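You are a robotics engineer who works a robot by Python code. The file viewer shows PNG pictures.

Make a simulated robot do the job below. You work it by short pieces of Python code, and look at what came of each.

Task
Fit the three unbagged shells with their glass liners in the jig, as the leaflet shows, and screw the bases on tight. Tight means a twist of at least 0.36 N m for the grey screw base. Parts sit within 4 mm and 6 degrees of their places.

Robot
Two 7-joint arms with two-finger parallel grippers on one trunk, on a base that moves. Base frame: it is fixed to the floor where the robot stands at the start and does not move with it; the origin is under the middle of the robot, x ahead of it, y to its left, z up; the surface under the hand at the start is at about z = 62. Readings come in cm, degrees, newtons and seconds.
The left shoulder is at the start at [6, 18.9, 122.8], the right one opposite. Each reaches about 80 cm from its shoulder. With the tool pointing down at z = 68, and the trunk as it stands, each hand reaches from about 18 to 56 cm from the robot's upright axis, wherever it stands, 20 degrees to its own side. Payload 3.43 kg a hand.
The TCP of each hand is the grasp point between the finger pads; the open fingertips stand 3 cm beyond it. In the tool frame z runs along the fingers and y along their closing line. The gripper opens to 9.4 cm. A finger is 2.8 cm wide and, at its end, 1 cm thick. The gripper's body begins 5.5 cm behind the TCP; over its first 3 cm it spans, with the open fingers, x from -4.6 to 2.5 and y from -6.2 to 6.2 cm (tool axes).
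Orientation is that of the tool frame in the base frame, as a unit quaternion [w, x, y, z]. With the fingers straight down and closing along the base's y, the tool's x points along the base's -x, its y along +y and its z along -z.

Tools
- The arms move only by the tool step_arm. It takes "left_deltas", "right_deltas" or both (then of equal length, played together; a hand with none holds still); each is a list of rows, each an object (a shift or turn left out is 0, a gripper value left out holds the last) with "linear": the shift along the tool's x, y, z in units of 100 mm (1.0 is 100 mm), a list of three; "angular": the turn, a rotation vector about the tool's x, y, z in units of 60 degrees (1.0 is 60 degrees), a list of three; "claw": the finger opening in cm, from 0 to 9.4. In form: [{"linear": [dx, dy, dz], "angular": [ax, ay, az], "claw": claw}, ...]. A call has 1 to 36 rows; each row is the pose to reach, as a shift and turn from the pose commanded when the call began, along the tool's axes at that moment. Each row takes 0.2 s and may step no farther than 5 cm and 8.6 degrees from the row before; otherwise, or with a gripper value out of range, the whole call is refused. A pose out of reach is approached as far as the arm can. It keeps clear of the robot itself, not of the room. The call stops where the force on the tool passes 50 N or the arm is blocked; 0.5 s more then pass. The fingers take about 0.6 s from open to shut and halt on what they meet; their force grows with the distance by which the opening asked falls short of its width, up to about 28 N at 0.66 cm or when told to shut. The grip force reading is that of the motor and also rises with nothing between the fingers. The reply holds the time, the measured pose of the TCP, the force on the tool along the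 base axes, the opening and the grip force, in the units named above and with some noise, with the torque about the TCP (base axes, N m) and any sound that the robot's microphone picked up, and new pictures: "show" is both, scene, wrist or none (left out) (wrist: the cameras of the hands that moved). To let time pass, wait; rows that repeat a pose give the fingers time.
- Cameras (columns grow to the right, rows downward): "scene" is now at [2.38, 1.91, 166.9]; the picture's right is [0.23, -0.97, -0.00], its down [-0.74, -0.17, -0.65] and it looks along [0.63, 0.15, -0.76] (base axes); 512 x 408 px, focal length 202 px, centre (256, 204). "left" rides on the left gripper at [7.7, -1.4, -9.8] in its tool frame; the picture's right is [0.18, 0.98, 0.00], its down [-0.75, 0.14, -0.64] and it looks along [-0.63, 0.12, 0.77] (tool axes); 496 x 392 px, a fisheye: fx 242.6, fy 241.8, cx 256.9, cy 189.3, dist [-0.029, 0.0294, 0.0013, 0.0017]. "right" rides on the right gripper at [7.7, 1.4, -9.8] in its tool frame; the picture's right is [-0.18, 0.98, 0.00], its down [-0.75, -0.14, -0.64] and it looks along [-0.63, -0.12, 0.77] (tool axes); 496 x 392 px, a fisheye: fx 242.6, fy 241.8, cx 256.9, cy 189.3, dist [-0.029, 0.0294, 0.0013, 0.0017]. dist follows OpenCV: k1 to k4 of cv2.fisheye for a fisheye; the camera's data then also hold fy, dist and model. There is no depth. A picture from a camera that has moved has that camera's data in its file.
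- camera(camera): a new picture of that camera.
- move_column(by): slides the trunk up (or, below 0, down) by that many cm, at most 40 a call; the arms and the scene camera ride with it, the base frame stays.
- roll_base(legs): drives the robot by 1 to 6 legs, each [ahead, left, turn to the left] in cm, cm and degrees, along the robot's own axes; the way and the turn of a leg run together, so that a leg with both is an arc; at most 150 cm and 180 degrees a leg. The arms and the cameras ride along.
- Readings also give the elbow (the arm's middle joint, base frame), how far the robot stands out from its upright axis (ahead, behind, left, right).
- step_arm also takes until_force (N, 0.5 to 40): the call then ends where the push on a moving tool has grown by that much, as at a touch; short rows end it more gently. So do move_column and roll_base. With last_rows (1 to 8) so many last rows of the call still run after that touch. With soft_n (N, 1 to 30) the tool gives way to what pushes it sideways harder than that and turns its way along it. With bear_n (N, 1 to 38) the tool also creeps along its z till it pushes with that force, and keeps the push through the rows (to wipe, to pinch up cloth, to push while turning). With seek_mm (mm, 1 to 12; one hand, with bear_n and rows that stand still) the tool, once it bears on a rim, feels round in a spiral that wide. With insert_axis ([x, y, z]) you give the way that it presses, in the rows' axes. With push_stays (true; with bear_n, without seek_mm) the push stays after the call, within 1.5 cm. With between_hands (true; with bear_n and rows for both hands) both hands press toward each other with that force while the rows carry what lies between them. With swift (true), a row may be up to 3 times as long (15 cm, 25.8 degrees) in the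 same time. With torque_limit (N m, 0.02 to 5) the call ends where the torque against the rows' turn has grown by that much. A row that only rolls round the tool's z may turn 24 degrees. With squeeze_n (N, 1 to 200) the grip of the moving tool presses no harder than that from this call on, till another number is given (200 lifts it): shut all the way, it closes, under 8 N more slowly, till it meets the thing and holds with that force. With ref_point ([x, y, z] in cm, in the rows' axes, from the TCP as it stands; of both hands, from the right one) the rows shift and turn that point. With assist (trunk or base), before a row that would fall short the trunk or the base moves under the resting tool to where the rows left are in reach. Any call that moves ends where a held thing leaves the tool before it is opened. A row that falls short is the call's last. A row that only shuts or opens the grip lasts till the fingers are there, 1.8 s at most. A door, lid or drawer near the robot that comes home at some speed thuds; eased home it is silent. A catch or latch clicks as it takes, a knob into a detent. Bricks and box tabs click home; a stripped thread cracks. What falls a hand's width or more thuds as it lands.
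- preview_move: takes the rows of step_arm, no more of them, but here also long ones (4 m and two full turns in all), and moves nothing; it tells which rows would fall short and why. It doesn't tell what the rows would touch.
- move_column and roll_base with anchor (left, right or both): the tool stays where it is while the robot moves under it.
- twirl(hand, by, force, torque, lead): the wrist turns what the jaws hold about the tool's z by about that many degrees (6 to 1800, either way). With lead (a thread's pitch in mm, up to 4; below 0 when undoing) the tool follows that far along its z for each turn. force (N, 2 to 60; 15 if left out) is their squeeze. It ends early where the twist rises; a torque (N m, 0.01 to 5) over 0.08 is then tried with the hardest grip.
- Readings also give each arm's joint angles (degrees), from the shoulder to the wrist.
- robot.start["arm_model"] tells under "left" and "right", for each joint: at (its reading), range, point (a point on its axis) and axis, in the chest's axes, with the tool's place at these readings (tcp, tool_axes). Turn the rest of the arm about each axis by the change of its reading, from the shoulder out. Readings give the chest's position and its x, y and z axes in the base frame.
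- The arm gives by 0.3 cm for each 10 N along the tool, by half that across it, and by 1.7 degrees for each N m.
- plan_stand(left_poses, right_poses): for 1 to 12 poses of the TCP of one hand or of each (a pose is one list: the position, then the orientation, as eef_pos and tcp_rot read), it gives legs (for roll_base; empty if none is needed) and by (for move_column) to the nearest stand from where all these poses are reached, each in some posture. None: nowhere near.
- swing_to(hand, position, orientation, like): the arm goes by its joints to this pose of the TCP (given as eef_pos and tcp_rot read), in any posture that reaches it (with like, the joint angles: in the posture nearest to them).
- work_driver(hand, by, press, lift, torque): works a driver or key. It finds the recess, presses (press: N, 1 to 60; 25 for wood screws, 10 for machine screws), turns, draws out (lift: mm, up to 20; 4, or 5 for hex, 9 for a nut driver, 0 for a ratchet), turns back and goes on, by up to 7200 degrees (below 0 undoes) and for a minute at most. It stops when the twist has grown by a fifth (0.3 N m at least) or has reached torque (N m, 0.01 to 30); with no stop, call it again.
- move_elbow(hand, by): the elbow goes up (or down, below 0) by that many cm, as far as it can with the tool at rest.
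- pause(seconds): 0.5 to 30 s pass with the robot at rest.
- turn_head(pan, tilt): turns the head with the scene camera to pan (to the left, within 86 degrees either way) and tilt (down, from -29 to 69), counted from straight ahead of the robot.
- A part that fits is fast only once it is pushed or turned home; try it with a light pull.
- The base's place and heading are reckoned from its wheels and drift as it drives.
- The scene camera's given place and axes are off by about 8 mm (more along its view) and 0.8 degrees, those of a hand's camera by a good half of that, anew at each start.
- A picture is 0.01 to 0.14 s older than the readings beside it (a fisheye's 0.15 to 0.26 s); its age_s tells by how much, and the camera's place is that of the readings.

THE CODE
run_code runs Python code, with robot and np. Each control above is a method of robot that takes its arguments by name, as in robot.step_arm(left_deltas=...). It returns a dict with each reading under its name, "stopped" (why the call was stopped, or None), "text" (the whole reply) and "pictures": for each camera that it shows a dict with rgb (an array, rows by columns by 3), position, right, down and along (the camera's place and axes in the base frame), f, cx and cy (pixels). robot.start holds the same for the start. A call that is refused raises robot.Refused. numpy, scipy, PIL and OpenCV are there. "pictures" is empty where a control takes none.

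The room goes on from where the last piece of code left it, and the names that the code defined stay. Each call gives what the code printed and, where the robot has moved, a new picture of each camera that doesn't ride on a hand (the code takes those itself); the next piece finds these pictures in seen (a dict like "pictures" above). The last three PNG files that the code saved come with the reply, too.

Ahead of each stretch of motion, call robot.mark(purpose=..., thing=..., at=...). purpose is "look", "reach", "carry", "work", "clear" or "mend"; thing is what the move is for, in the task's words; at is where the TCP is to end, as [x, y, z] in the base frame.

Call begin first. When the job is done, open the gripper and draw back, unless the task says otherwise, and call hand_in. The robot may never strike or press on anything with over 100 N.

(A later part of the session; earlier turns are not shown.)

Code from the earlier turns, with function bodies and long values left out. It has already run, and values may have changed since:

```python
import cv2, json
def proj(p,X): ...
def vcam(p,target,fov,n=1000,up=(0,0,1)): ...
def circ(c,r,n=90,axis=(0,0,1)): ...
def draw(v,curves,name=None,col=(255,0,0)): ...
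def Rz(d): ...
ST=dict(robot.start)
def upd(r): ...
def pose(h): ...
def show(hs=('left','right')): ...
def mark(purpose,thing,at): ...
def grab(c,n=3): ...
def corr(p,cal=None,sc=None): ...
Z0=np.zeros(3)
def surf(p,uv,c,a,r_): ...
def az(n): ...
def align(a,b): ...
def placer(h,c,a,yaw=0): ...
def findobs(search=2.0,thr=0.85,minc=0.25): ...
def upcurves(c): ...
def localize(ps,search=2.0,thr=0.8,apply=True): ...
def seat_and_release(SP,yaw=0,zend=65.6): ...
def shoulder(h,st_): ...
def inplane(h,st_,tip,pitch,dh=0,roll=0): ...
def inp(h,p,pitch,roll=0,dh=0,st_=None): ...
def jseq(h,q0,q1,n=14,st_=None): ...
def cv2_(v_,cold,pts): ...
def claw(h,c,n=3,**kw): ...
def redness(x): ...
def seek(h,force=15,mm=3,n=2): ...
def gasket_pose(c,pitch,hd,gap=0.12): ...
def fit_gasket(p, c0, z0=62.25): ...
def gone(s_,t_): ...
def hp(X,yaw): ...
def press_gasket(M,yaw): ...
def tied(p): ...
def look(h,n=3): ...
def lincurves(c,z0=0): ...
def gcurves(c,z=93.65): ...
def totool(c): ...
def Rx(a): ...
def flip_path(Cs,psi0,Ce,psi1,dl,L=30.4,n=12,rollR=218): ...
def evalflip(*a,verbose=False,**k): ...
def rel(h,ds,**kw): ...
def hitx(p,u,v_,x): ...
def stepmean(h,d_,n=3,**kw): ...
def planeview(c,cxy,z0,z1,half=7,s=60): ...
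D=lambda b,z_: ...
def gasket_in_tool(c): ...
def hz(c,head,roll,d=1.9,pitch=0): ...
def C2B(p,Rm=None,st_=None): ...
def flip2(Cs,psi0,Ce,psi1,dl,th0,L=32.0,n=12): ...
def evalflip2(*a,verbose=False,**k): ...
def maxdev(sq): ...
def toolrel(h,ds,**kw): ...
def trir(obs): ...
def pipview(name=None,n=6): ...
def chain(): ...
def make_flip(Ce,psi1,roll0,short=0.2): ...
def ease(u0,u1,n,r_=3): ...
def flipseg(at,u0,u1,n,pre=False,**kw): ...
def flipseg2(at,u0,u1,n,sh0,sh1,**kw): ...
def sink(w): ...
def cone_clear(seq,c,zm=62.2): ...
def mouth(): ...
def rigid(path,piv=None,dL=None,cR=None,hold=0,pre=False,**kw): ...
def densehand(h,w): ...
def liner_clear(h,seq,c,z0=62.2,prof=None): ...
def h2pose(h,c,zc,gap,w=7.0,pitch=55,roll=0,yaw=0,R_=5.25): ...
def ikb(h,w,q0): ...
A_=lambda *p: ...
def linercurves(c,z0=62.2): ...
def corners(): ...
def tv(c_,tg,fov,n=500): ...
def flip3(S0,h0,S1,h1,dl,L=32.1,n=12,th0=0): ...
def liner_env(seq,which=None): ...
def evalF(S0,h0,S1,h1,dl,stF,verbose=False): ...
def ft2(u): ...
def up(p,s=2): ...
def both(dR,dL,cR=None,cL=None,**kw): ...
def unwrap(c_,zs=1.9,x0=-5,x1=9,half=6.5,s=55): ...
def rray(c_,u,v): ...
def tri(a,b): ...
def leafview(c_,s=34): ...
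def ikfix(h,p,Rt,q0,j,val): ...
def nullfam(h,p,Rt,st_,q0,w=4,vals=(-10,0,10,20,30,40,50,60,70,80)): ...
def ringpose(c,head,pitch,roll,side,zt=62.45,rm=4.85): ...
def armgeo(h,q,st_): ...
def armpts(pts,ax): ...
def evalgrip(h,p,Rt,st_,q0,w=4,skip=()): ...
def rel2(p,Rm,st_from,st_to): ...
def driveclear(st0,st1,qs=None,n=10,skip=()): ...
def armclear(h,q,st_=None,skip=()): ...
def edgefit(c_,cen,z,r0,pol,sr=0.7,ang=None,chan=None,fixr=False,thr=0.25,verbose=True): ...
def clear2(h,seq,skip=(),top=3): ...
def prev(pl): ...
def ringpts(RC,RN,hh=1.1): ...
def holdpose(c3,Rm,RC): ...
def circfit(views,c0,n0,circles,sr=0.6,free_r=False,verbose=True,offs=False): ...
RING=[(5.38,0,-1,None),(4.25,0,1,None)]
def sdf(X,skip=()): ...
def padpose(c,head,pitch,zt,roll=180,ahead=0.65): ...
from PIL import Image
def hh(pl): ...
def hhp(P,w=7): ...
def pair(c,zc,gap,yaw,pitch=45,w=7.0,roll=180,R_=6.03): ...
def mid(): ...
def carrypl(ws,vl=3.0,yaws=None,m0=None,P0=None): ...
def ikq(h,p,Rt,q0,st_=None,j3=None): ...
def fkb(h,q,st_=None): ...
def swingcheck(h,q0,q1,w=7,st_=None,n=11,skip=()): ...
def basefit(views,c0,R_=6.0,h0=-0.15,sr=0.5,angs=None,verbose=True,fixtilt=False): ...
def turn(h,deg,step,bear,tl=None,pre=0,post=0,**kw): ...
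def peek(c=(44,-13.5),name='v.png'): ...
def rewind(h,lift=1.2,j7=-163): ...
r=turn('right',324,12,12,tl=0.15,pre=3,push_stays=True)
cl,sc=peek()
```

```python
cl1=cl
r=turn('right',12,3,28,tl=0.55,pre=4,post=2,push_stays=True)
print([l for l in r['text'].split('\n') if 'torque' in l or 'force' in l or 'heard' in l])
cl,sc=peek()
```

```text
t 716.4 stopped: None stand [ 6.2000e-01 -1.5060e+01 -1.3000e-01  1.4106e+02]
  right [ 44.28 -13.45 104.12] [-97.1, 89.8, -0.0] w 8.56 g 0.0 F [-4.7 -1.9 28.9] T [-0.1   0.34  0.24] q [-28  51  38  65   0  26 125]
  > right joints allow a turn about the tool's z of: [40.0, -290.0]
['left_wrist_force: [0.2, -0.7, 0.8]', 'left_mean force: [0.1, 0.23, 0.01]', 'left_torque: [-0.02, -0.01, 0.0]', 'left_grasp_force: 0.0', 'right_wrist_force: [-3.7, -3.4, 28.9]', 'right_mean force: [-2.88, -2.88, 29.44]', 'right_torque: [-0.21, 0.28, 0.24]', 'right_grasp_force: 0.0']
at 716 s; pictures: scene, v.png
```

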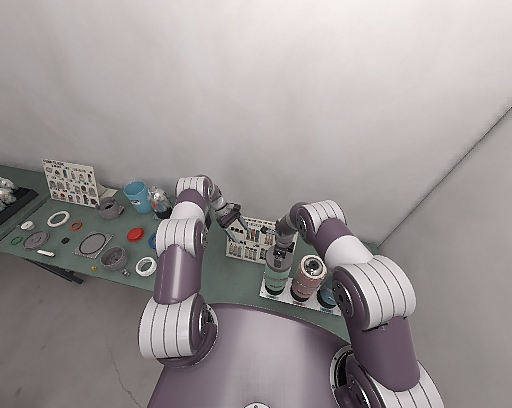

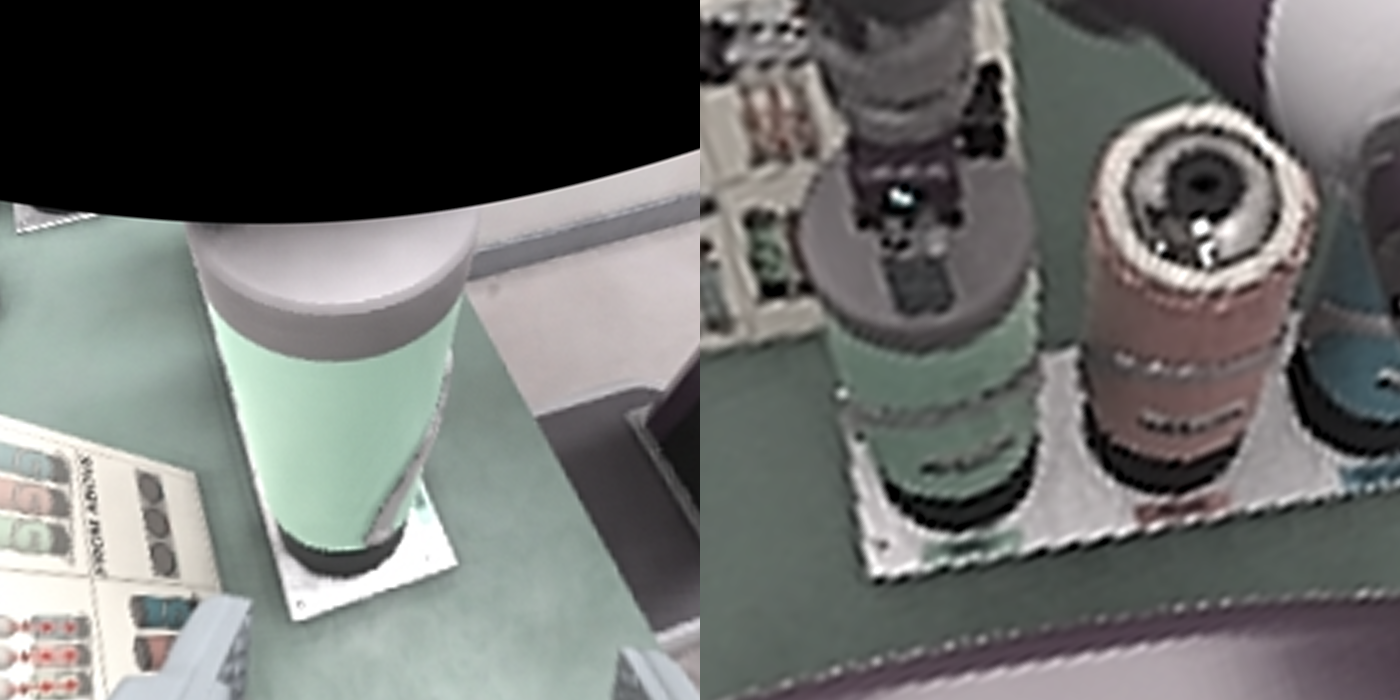

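```python
r=turn('right',18,3,28,tl=0.5,post=2,push_stays=True)
print([l for l in r['text'].split('\n') if 'right_torque' in l or 'heard' in l])
cl,sc=peek()
```

```text
t 719.6 stopped: stopped in row 6 (right hand): the torque grew by the amount asked; the commanded pose is now the measured one stand [ 1.1300e+00 -1.4950e+01 -1.3000e-01  1.4097e+02]
  right [ 44.58 -13.47 104.01] [-112.2, 89.8, -0.0] w 8.56 g 0.1 F [-0.7  1.1  3.3] T [-0.03 -0.13  0.05] q [-29  51  38  66   0  25 141]
  > right joints allow a turn about the tool's z of: [30.0, -310.0] / stopped in row 6 (right hand): the torque grew by the amount asked; the commanded pose is now the measured one
['right_torque: [0.02, -0.13, 0.05]']
at 720 s; pictures: scene, v.png
```

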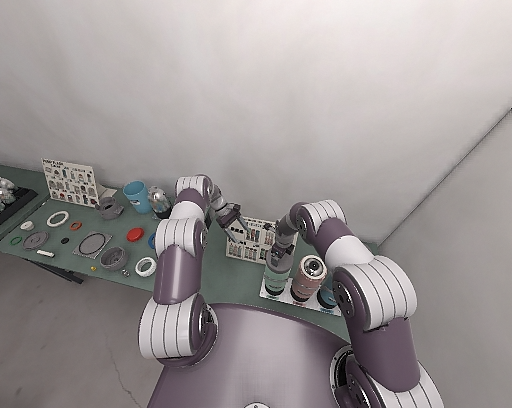

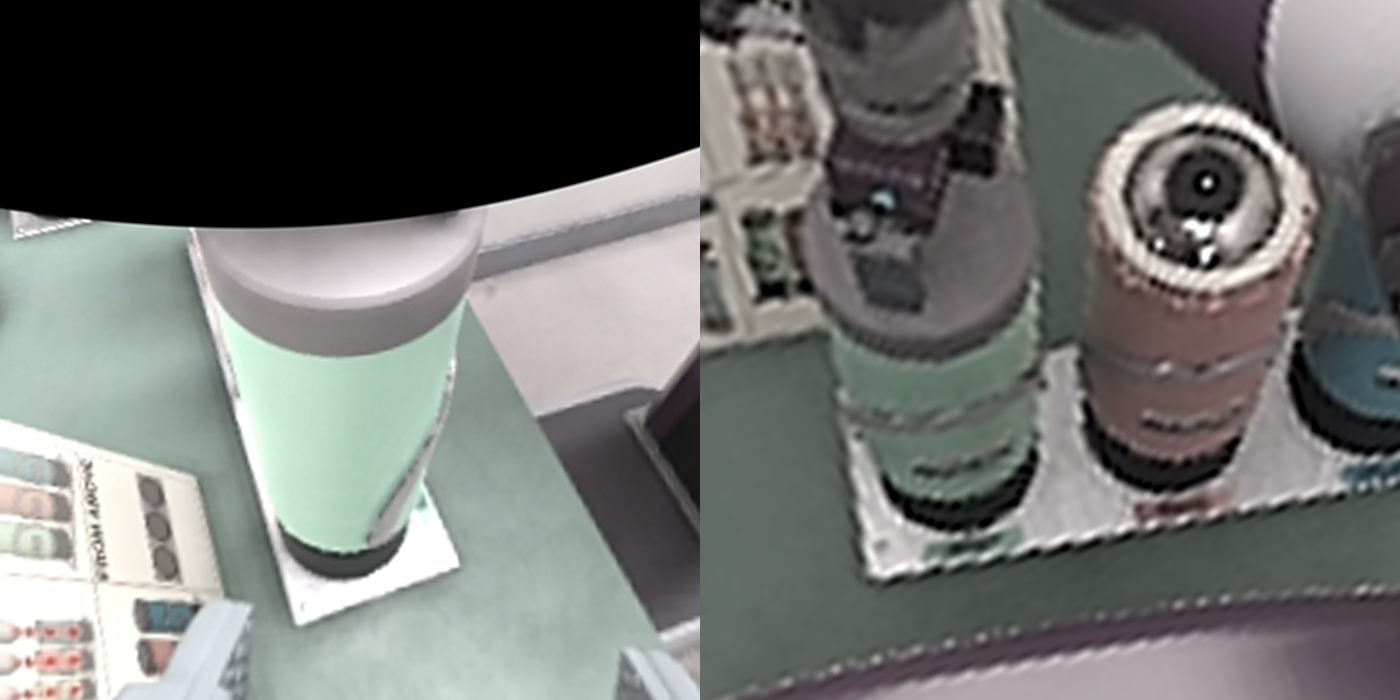

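```python
def unwrap(c_,cen,r_=5.95,a0=100,a1=260,z0=68,z1=102,sa=5,sz=20):
    A=np.radians(np.arange(a0,a1,1/sa)); Z=np.arange(z1,z0,-1/sz)
    X=np.zeros((len(Z),len(A),3)); X[...,0]=cen[0]+r_*np.cos(A)[None]; X[...,1]=cen[1]+r_*np.sin(A)[None]; X[...,2]=Z[:,None]
    uv=proj(c_,X.reshape(-1,3)).reshape(len(Z),len(A),2).astype(np.float32)
    im=cv2.remap(np.asarray(c_['rgb'],np.float32),uv[...,0],uv[...,1],cv2.INTER_CUBIC); im=np.clip(im*1.5,0,255).astype(np.uint8)
    for a in range(a0,a1,10): im[(slice(0,None,6) if a==180 else slice(0,14)),int((a-a0)*sa)]=(255,0,0)
    return im
sc=corr(grab('scene',10),sc=Z0)
ims=[unwrap(sc,c,sa=4,sz=16) for c in((44.3,-13.5),(44.3,-28.4),(44.4,-43.3))]
Image.fromarray(np.hstack(ims)).save('u.png')
v=vcam(sc,np.array([42,-28,80.]),36,n=1100)
draw(v,[circ(np.array([c[0],c[1],z]),5.95) for c in((44.3,-13.5),(44.3,-28.4),(44.4,-43.3)) for z in(69.4,98)],name='v.png')
```

```text
at 720 s; pictures: u.png, v.png
```

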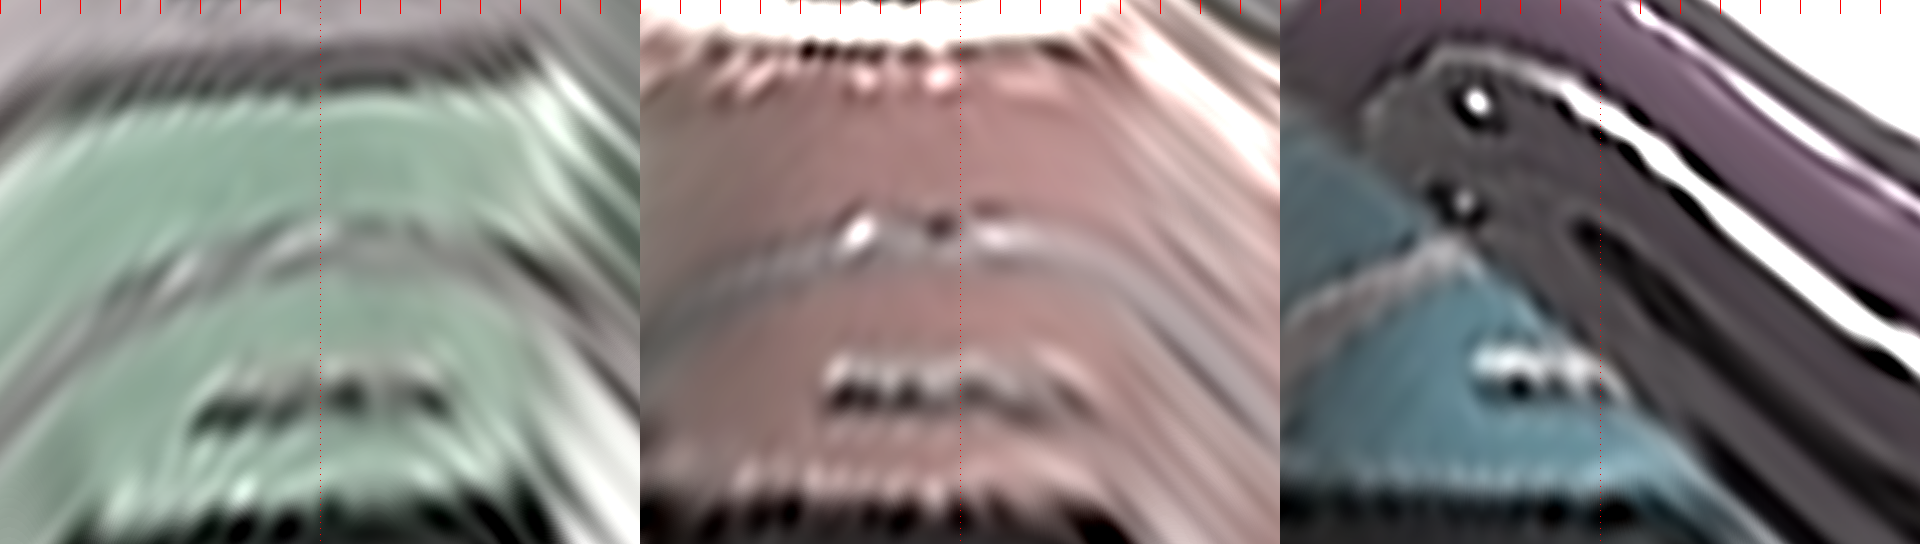

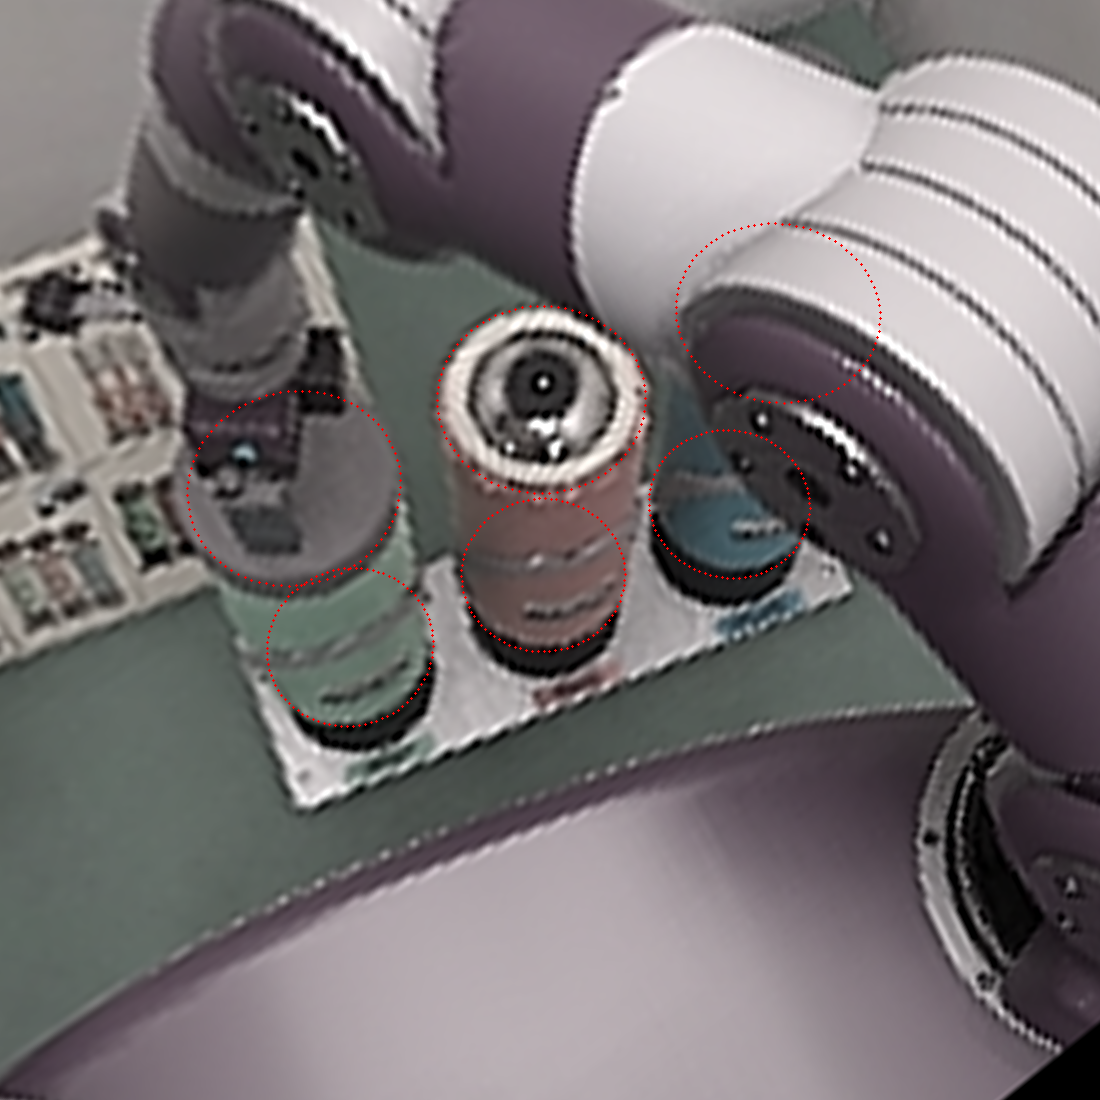

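```python
r=turn('right',3,1,28,pre=4,post=2,push_stays=True)
print([l for l in r['text'].split('\n') if 'right_torque' in l or 'heard' in l or 'right_mean' in l])
sc=corr(grab('scene',10),sc=Z0)
Image.fromarray(np.hstack([ims[0],unwrap(sc,(44.3,-13.5),sa=4,sz=16)])).save('u.png')
```

```text
t 721.8 stopped: None stand [ 6.8000e-01 -1.4980e+01 -1.3000e-01  1.4103e+02]
  right [ 44.41 -13.3  104.14] [-114.3, 89.9, 0.0] w 8.57 g 0.3 F [ 0.3 -2.  29.8] T [-0.04  0.01  0.31] q [-29  52  38  65   0  26 143]
  > right joints allow a turn about the tool's z of: [20.0, -310.0]
['right_mean force: [0.45, -1.36, 28.0]', 'right_torque: [-0.04, 0.0, 0.31]']
at 722 s; pictures: scene, u.png
```

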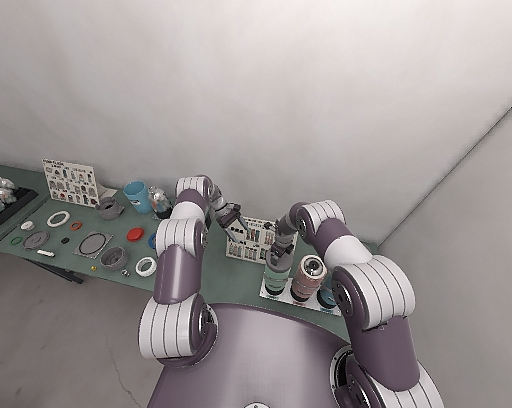

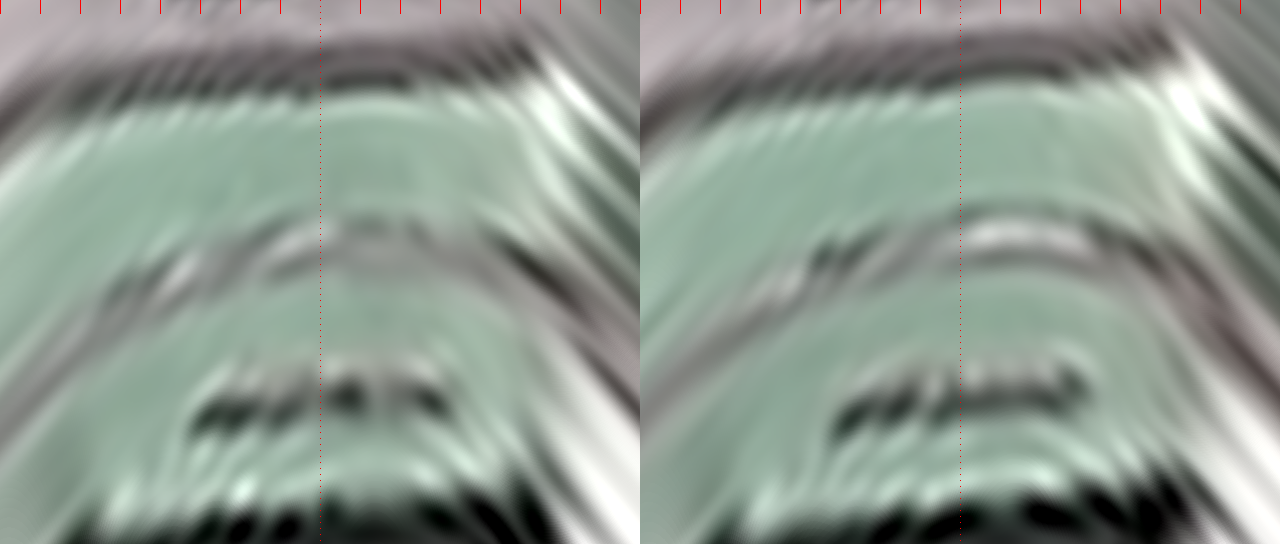

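```python
ul=unwrap(sc,(44.3,-13.5),sa=4,sz=16); cla=look('left',4)
r=turn('right',3,1,28,post=2,push_stays=True)
print([l for l in r['text'].split('\n') if 'right_torque' in l or 'heard' in l or 'right_mean' in l])
sc=corr(grab('scene',10),sc=Z0); clb=look('left',4)
Image.fromarray(np.hstack([ul,unwrap(sc,(44.3,-13.5),sa=4,sz=16)])).save('u.png')
Image.fromarray(np.hstack([unwrap(c_,(44.3,-13.5),r_=6.2,a0=60,a1=160,z0=68,z1=92,sa=5,sz=24) for c_ in (cl1,cla,clb)])).save('u2.png')
```

```text
t 723.0 stopped: None stand [ 7.0000e-01 -1.5010e+01 -1.3000e-01  1.4102e+02]
  right [ 44.5  -13.44 104.17] [-117.1, 89.8, 0.0] w 8.57 g 0.4 F [-1.8 -2.6 27.2] T [-0.06  0.17  0.41] q [-29  52  38  65   0  25 146]
  > right joints allow a turn about the tool's z of: [20.0, -310.0]
['right_mean force: [-0.18, -3.3, 28.64]', 'right_torque: [-0.12, 0.14, 0.41]']
at 723 s; pictures: scene, u.png, u2.png
```

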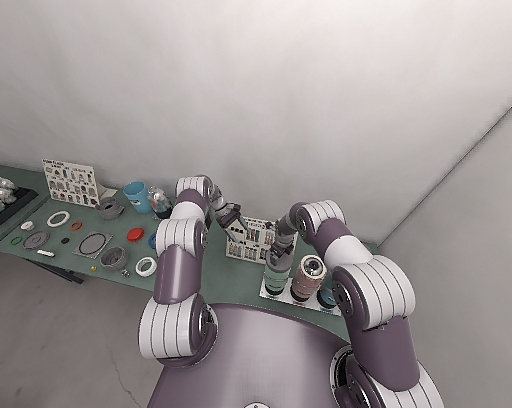

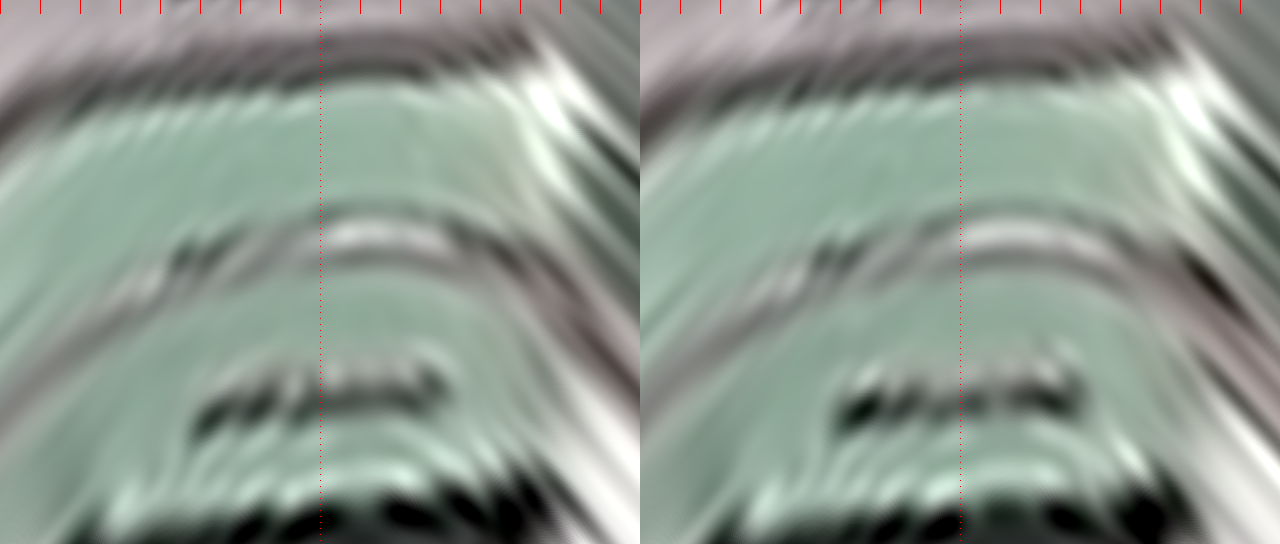

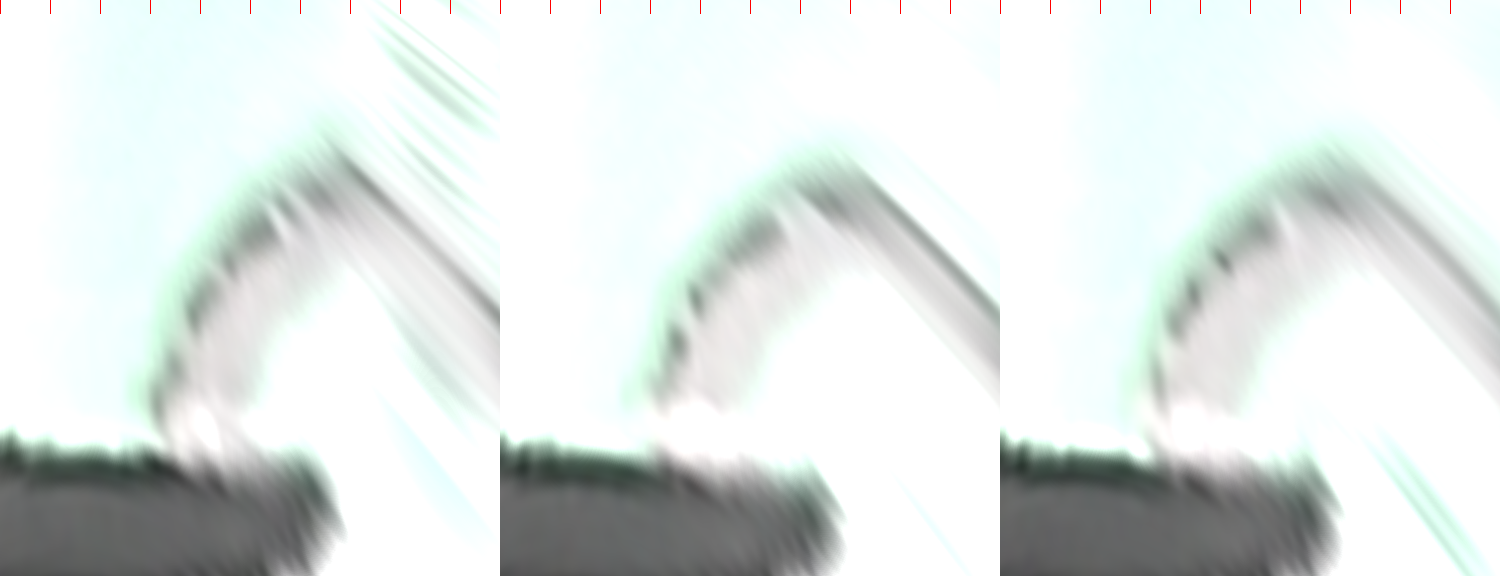

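```python
r=turn('right',6,1.5,28,post=2,push_stays=True)
print([l for l in r['text'].split('\n') if 'right_torque' in l or 'heard' in l or 'right_mean' in l])
sc=corr(grab('scene',10),sc=Z0); clc=look('left',4)
Image.fromarray(np.hstack([ul,unwrap(sc,(44.3,-13.5),sa=4,sz=16)])).save('u.png')
Image.fromarray(np.hstack([unwrap(c_,(44.3,-13.5),r_=6.2,a0=60,a1=160,z0=68,z1=92,sa=5,sz=24) for c_ in (cl1,clb,clc)])).save('u2.png')
```

```text
t 724.4 stopped: None stand [ 7.0000e-01 -1.5010e+01 -1.3000e-01  1.4102e+02]
  right [ 44.47 -13.48 104.17] [-123.1, 89.8, 0.0] w 8.57 g 0.4 F [-1.3 -2.8 27.3] T [-0.06  0.09  0.43] q [-29  52  38  65   0  26 152]
  > right joints allow a turn about the tool's z of: [20.0, -320.0]
['right_mean force: [-0.62, -3.55, 28.54]', 'right_torque: [-0.09, 0.06, 0.43]']
at 724 s; pictures: scene, u.png, u2.png
```

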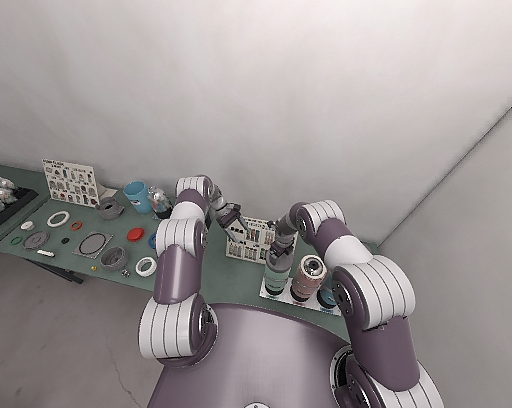

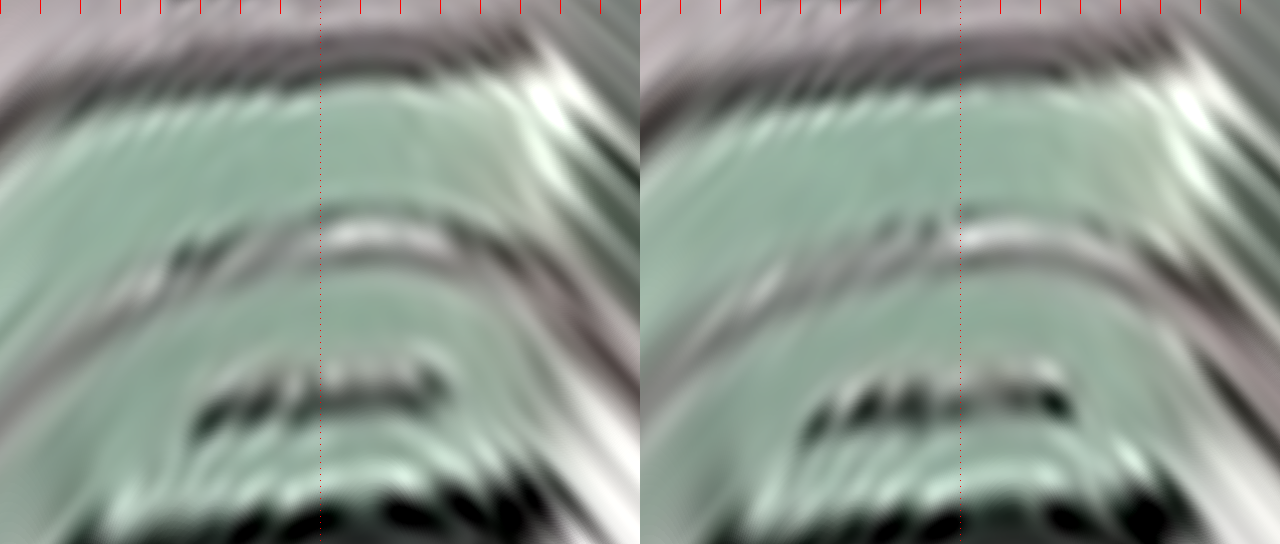

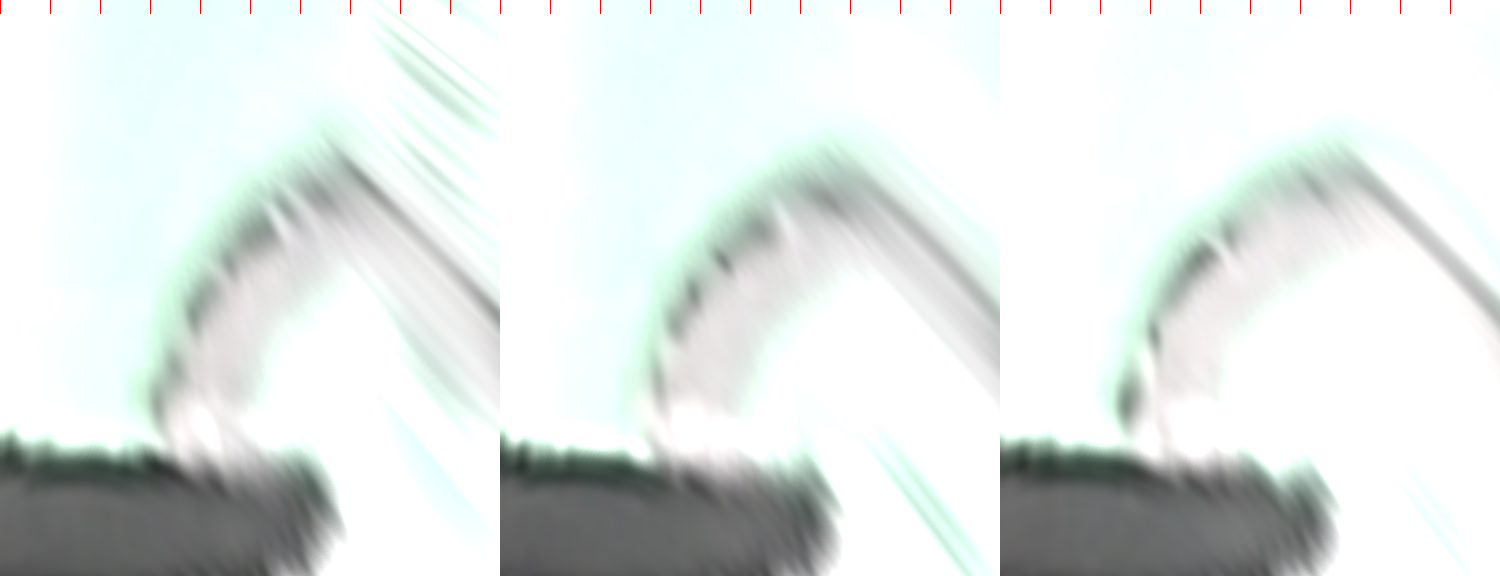

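```python
r=turn('right',5,1.25,37,pre=2,post=2,push_stays=True)
print([l for l in r['text'].split('\n') if 'right_torque' in l or 'heard' in l or 'right_mean' in l])
sc=corr(grab('scene',10),sc=Z0); cld=look('left',4)
Image.fromarray(np.hstack([ul,unwrap(sc,(44.3,-13.5),sa=4,sz=16)])).save('u.png')
Image.fromarray(np.hstack([unwrap(c_,(44.3,-13.5),r_=6.2,a0=60,a1=160,z0=68,z1=92,sa=5,sz=24) for c_ in (cl1,clc,cld)])).save('u2.png')
```

```text
t 726.2 stopped: None stand [ 6.1000e-01 -1.5080e+01 -1.3000e-01  1.4095e+02]
  right [ 44.5  -13.47 104.15] [-127.5, 89.9, 0.0] w 8.57 g 1.0 F [-0.8 -4.2 37.2] T [-0.07  0.22  0.76] q [-29  52  38  65   0  26 156]
  > right joints allow a turn about the tool's z of: [10.0, -330.0]
['right_mean force: [0.18, -4.58, 36.86]', 'right_torque: [-0.14, 0.18, 0.76]']
at 726 s; pictures: scene, u.png, u2.png
```

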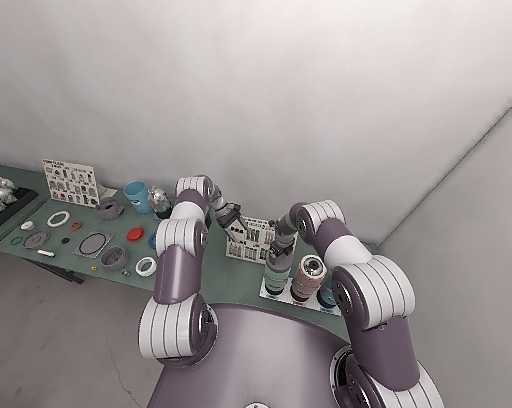

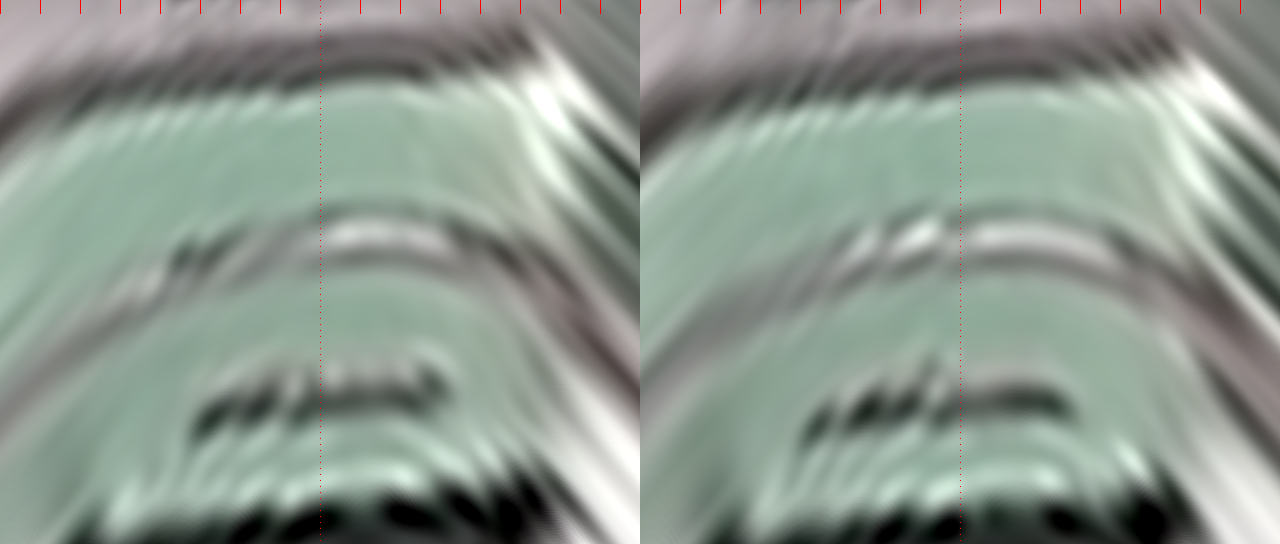

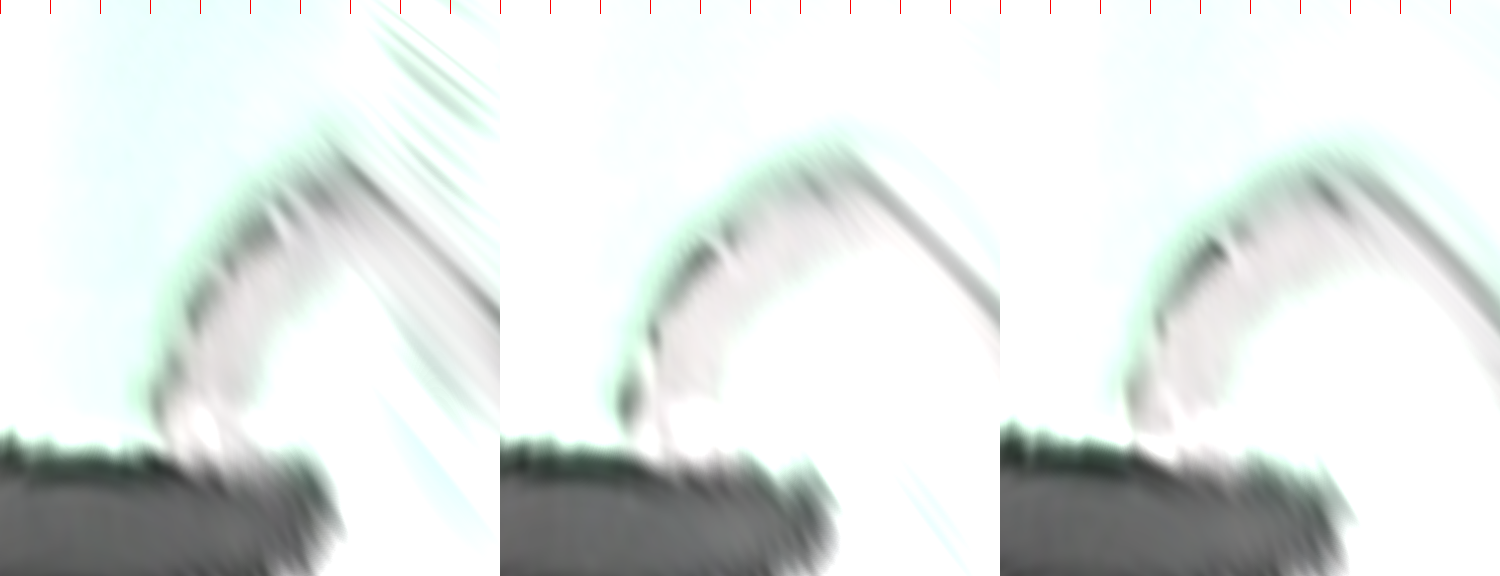

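```python
sc=corr(grab('scene',16),sc=Z0); print(sc['position'])
def frontview(c_,cen,z0=66,z1=92,half=9,s=50,off=0):
    # vertical plane through the shell's axis offset toward the camera
    d=np.array(c_['position'][:2])-cen; d/=np.linalg.norm(d); u=np.array([d[1],-d[0]])*-1
    Y=np.arange(-half,half,1/s); Z=np.arange(z1,z0,-1/s); X=np.zeros((len(Z),len(Y),3)); X[...,:2]=(np.array(cen)+off*d)[None,None]+Y[None,:,None]*u; X[...,2]=Z[:,None]
    uv=proj(c_,X.reshape(-1,3)).reshape(len(Z),len(Y),2).astype(np.float32)
    im=np.clip(cv2.remap(np.asarray(c_['rgb'],np.float32),uv[...,0],uv[...,1],cv2.INTER_CUBIC)*1.6,0,255).astype(np.uint8)
    for y in (-5.95,0,5.95): im[::8,int((y+half)*s)]=(255,0,0)
    print('view azimuth',np.degrees(np.arctan2(d[1],d[0]))%360); return im
Image.fromarray(np.hstack([frontview(sc,np.array([44.3,-13.5]),z0=50,z1=80,s=36),frontview(sc,np.array([44.3,-13.5]),z0=62,z1=92,s=36,off=5.5)])).save('u.png')
```

```text
[  3.27823546 -12.90348439 184.87074765]
view azimuth 179.16689546585272
view azimuth 179.16689546585272
at 726 s; pictures: u.png
```

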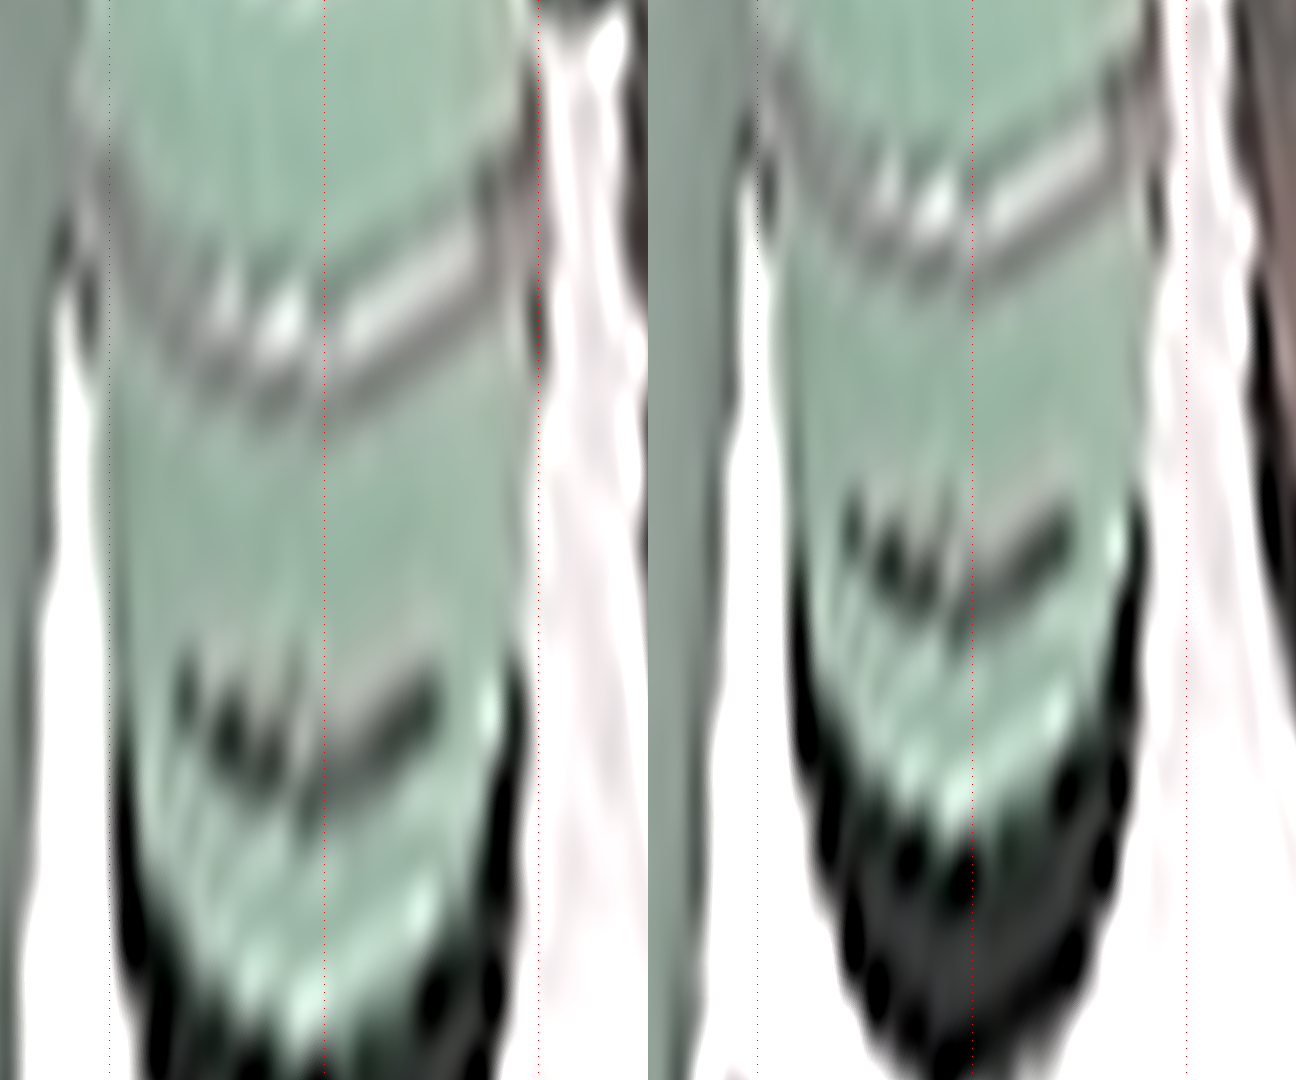

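```python
p,Rt=pose('right'); d=Rz(-127.5)@np.array([1.,0,0]); dl=Rt.T@d
mark('clear','grey screw base',p+1.5*d)
rows=[{'angular':[0,0,-1.5/60],'linear':[0,0,-0.06]}]+[{'angular':[0,0,-1.5/60],'linear':[0,0,-0.09]}]*2+[{'angular':[0,0,-1.5/60],'linear':[float(dl[0]*a/10),float(dl[1]*a/10),-0.09]} for a in (0.3,0.7,1.1,1.5,1.5,1.5)]
r=upd(robot.step_arm(right_deltas=rows,bear_n=6,push_stays=True)); show(['right'])
print([l for l in r['text'].split('\n') if 'right_torque' in l or 'heard' in l or 'right_mean' in l])
F=np.array(r['right_mean force']); print(np.hypot(F[0],F[1])/F[2])
cl,sc=peek()
```

```text
t 728.2 stopped: None stand [ 9.4000e-01 -1.4960e+01 -1.3000e-01  1.4085e+02]
  right [ 43.55 -14.53 104.19] [-128.0, 89.7, 0.0] w 8.57 g 0.7 F [1.9 1.6 6.6] T [ 0.01 -0.23 -0.08] q [-28  48  40  69   0  22 155]
  > right joints allow a turn about the tool's z of: [10.0, -320.0]
['right_mean force: [1.1, 1.34, 7.42]', 'right_torque: [0.09, -0.21, -0.08]']
0.2336477944233891
at 728 s; pictures: scene, v.png
```

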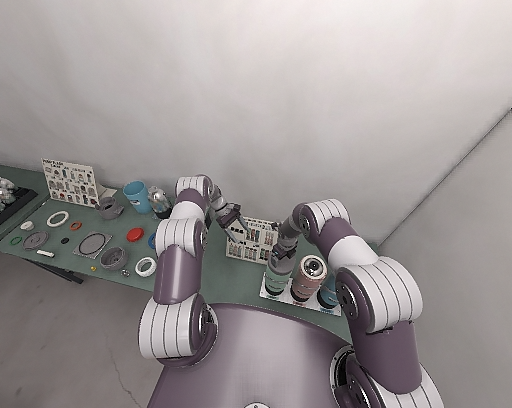

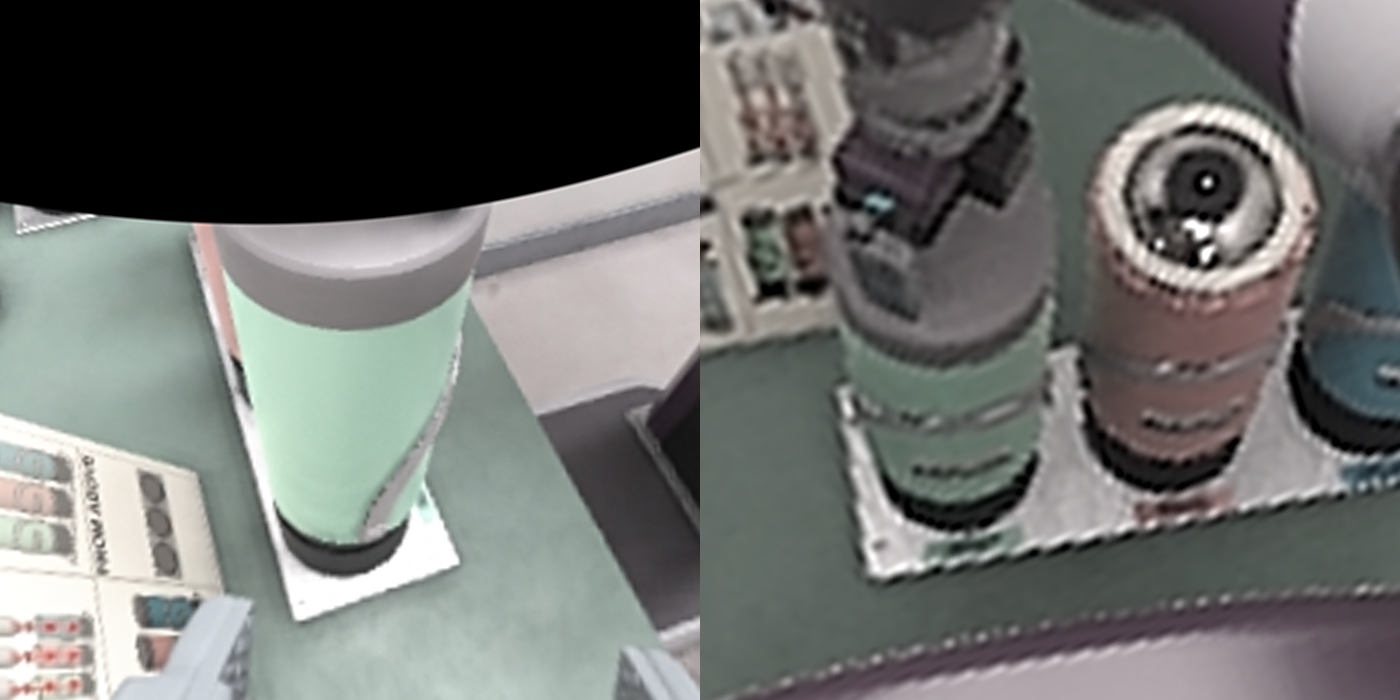

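```python
p,Rt=pose('right'); back=np.array([44.4-p[0],-13.45-p[1],0]); 
mark('clear','grey screw base',p+back+[0,0,3])
ds=[back*a+[0,0,z] for a,z in((0.2,0),(0.5,0),(0.8,0),(1,0.05),(1,0.4),(1,1.2),(1,2.5),(1,3.2))]
r=rel('right',ds)
cr=look('right',4); cl,sc=peek()
basefit([cr],[44.2,-13.45,101.1],fixtilt=True)
circfit([cr],np.array([44.25,-28.2,99.0]),np.array([0,0,1.]),RING)
Image.fromarray(np.array(up(cr,2)).astype(np.uint8)).save('w.png')
```

```text
t 730.1 stopped: None stand [ 9.6000e-01 -1.4960e+01 -1.3000e-01  1.4085e+02]
  right [ 44.3  -13.63 107.03] [-127.9, 89.6, -0.0] w 8.58 g 0.1 F [-0.4  0.4  0.8] T [0.04 0.   0.01] q [-28  46  38  70   1  27 156]
  > right joints allow a turn about the tool's z of: [10.0, -320.0]
base centre [ 44.31 -13.37 101.57] tilt [0. 0.] inl 37 / 66
centre [ 44.84 -27.35  99.94] tilt s,t deg [ 2.1 -5.6] offs [] inl 38 / 49
at 730 s; pictures: scene, v.png, w.png
```

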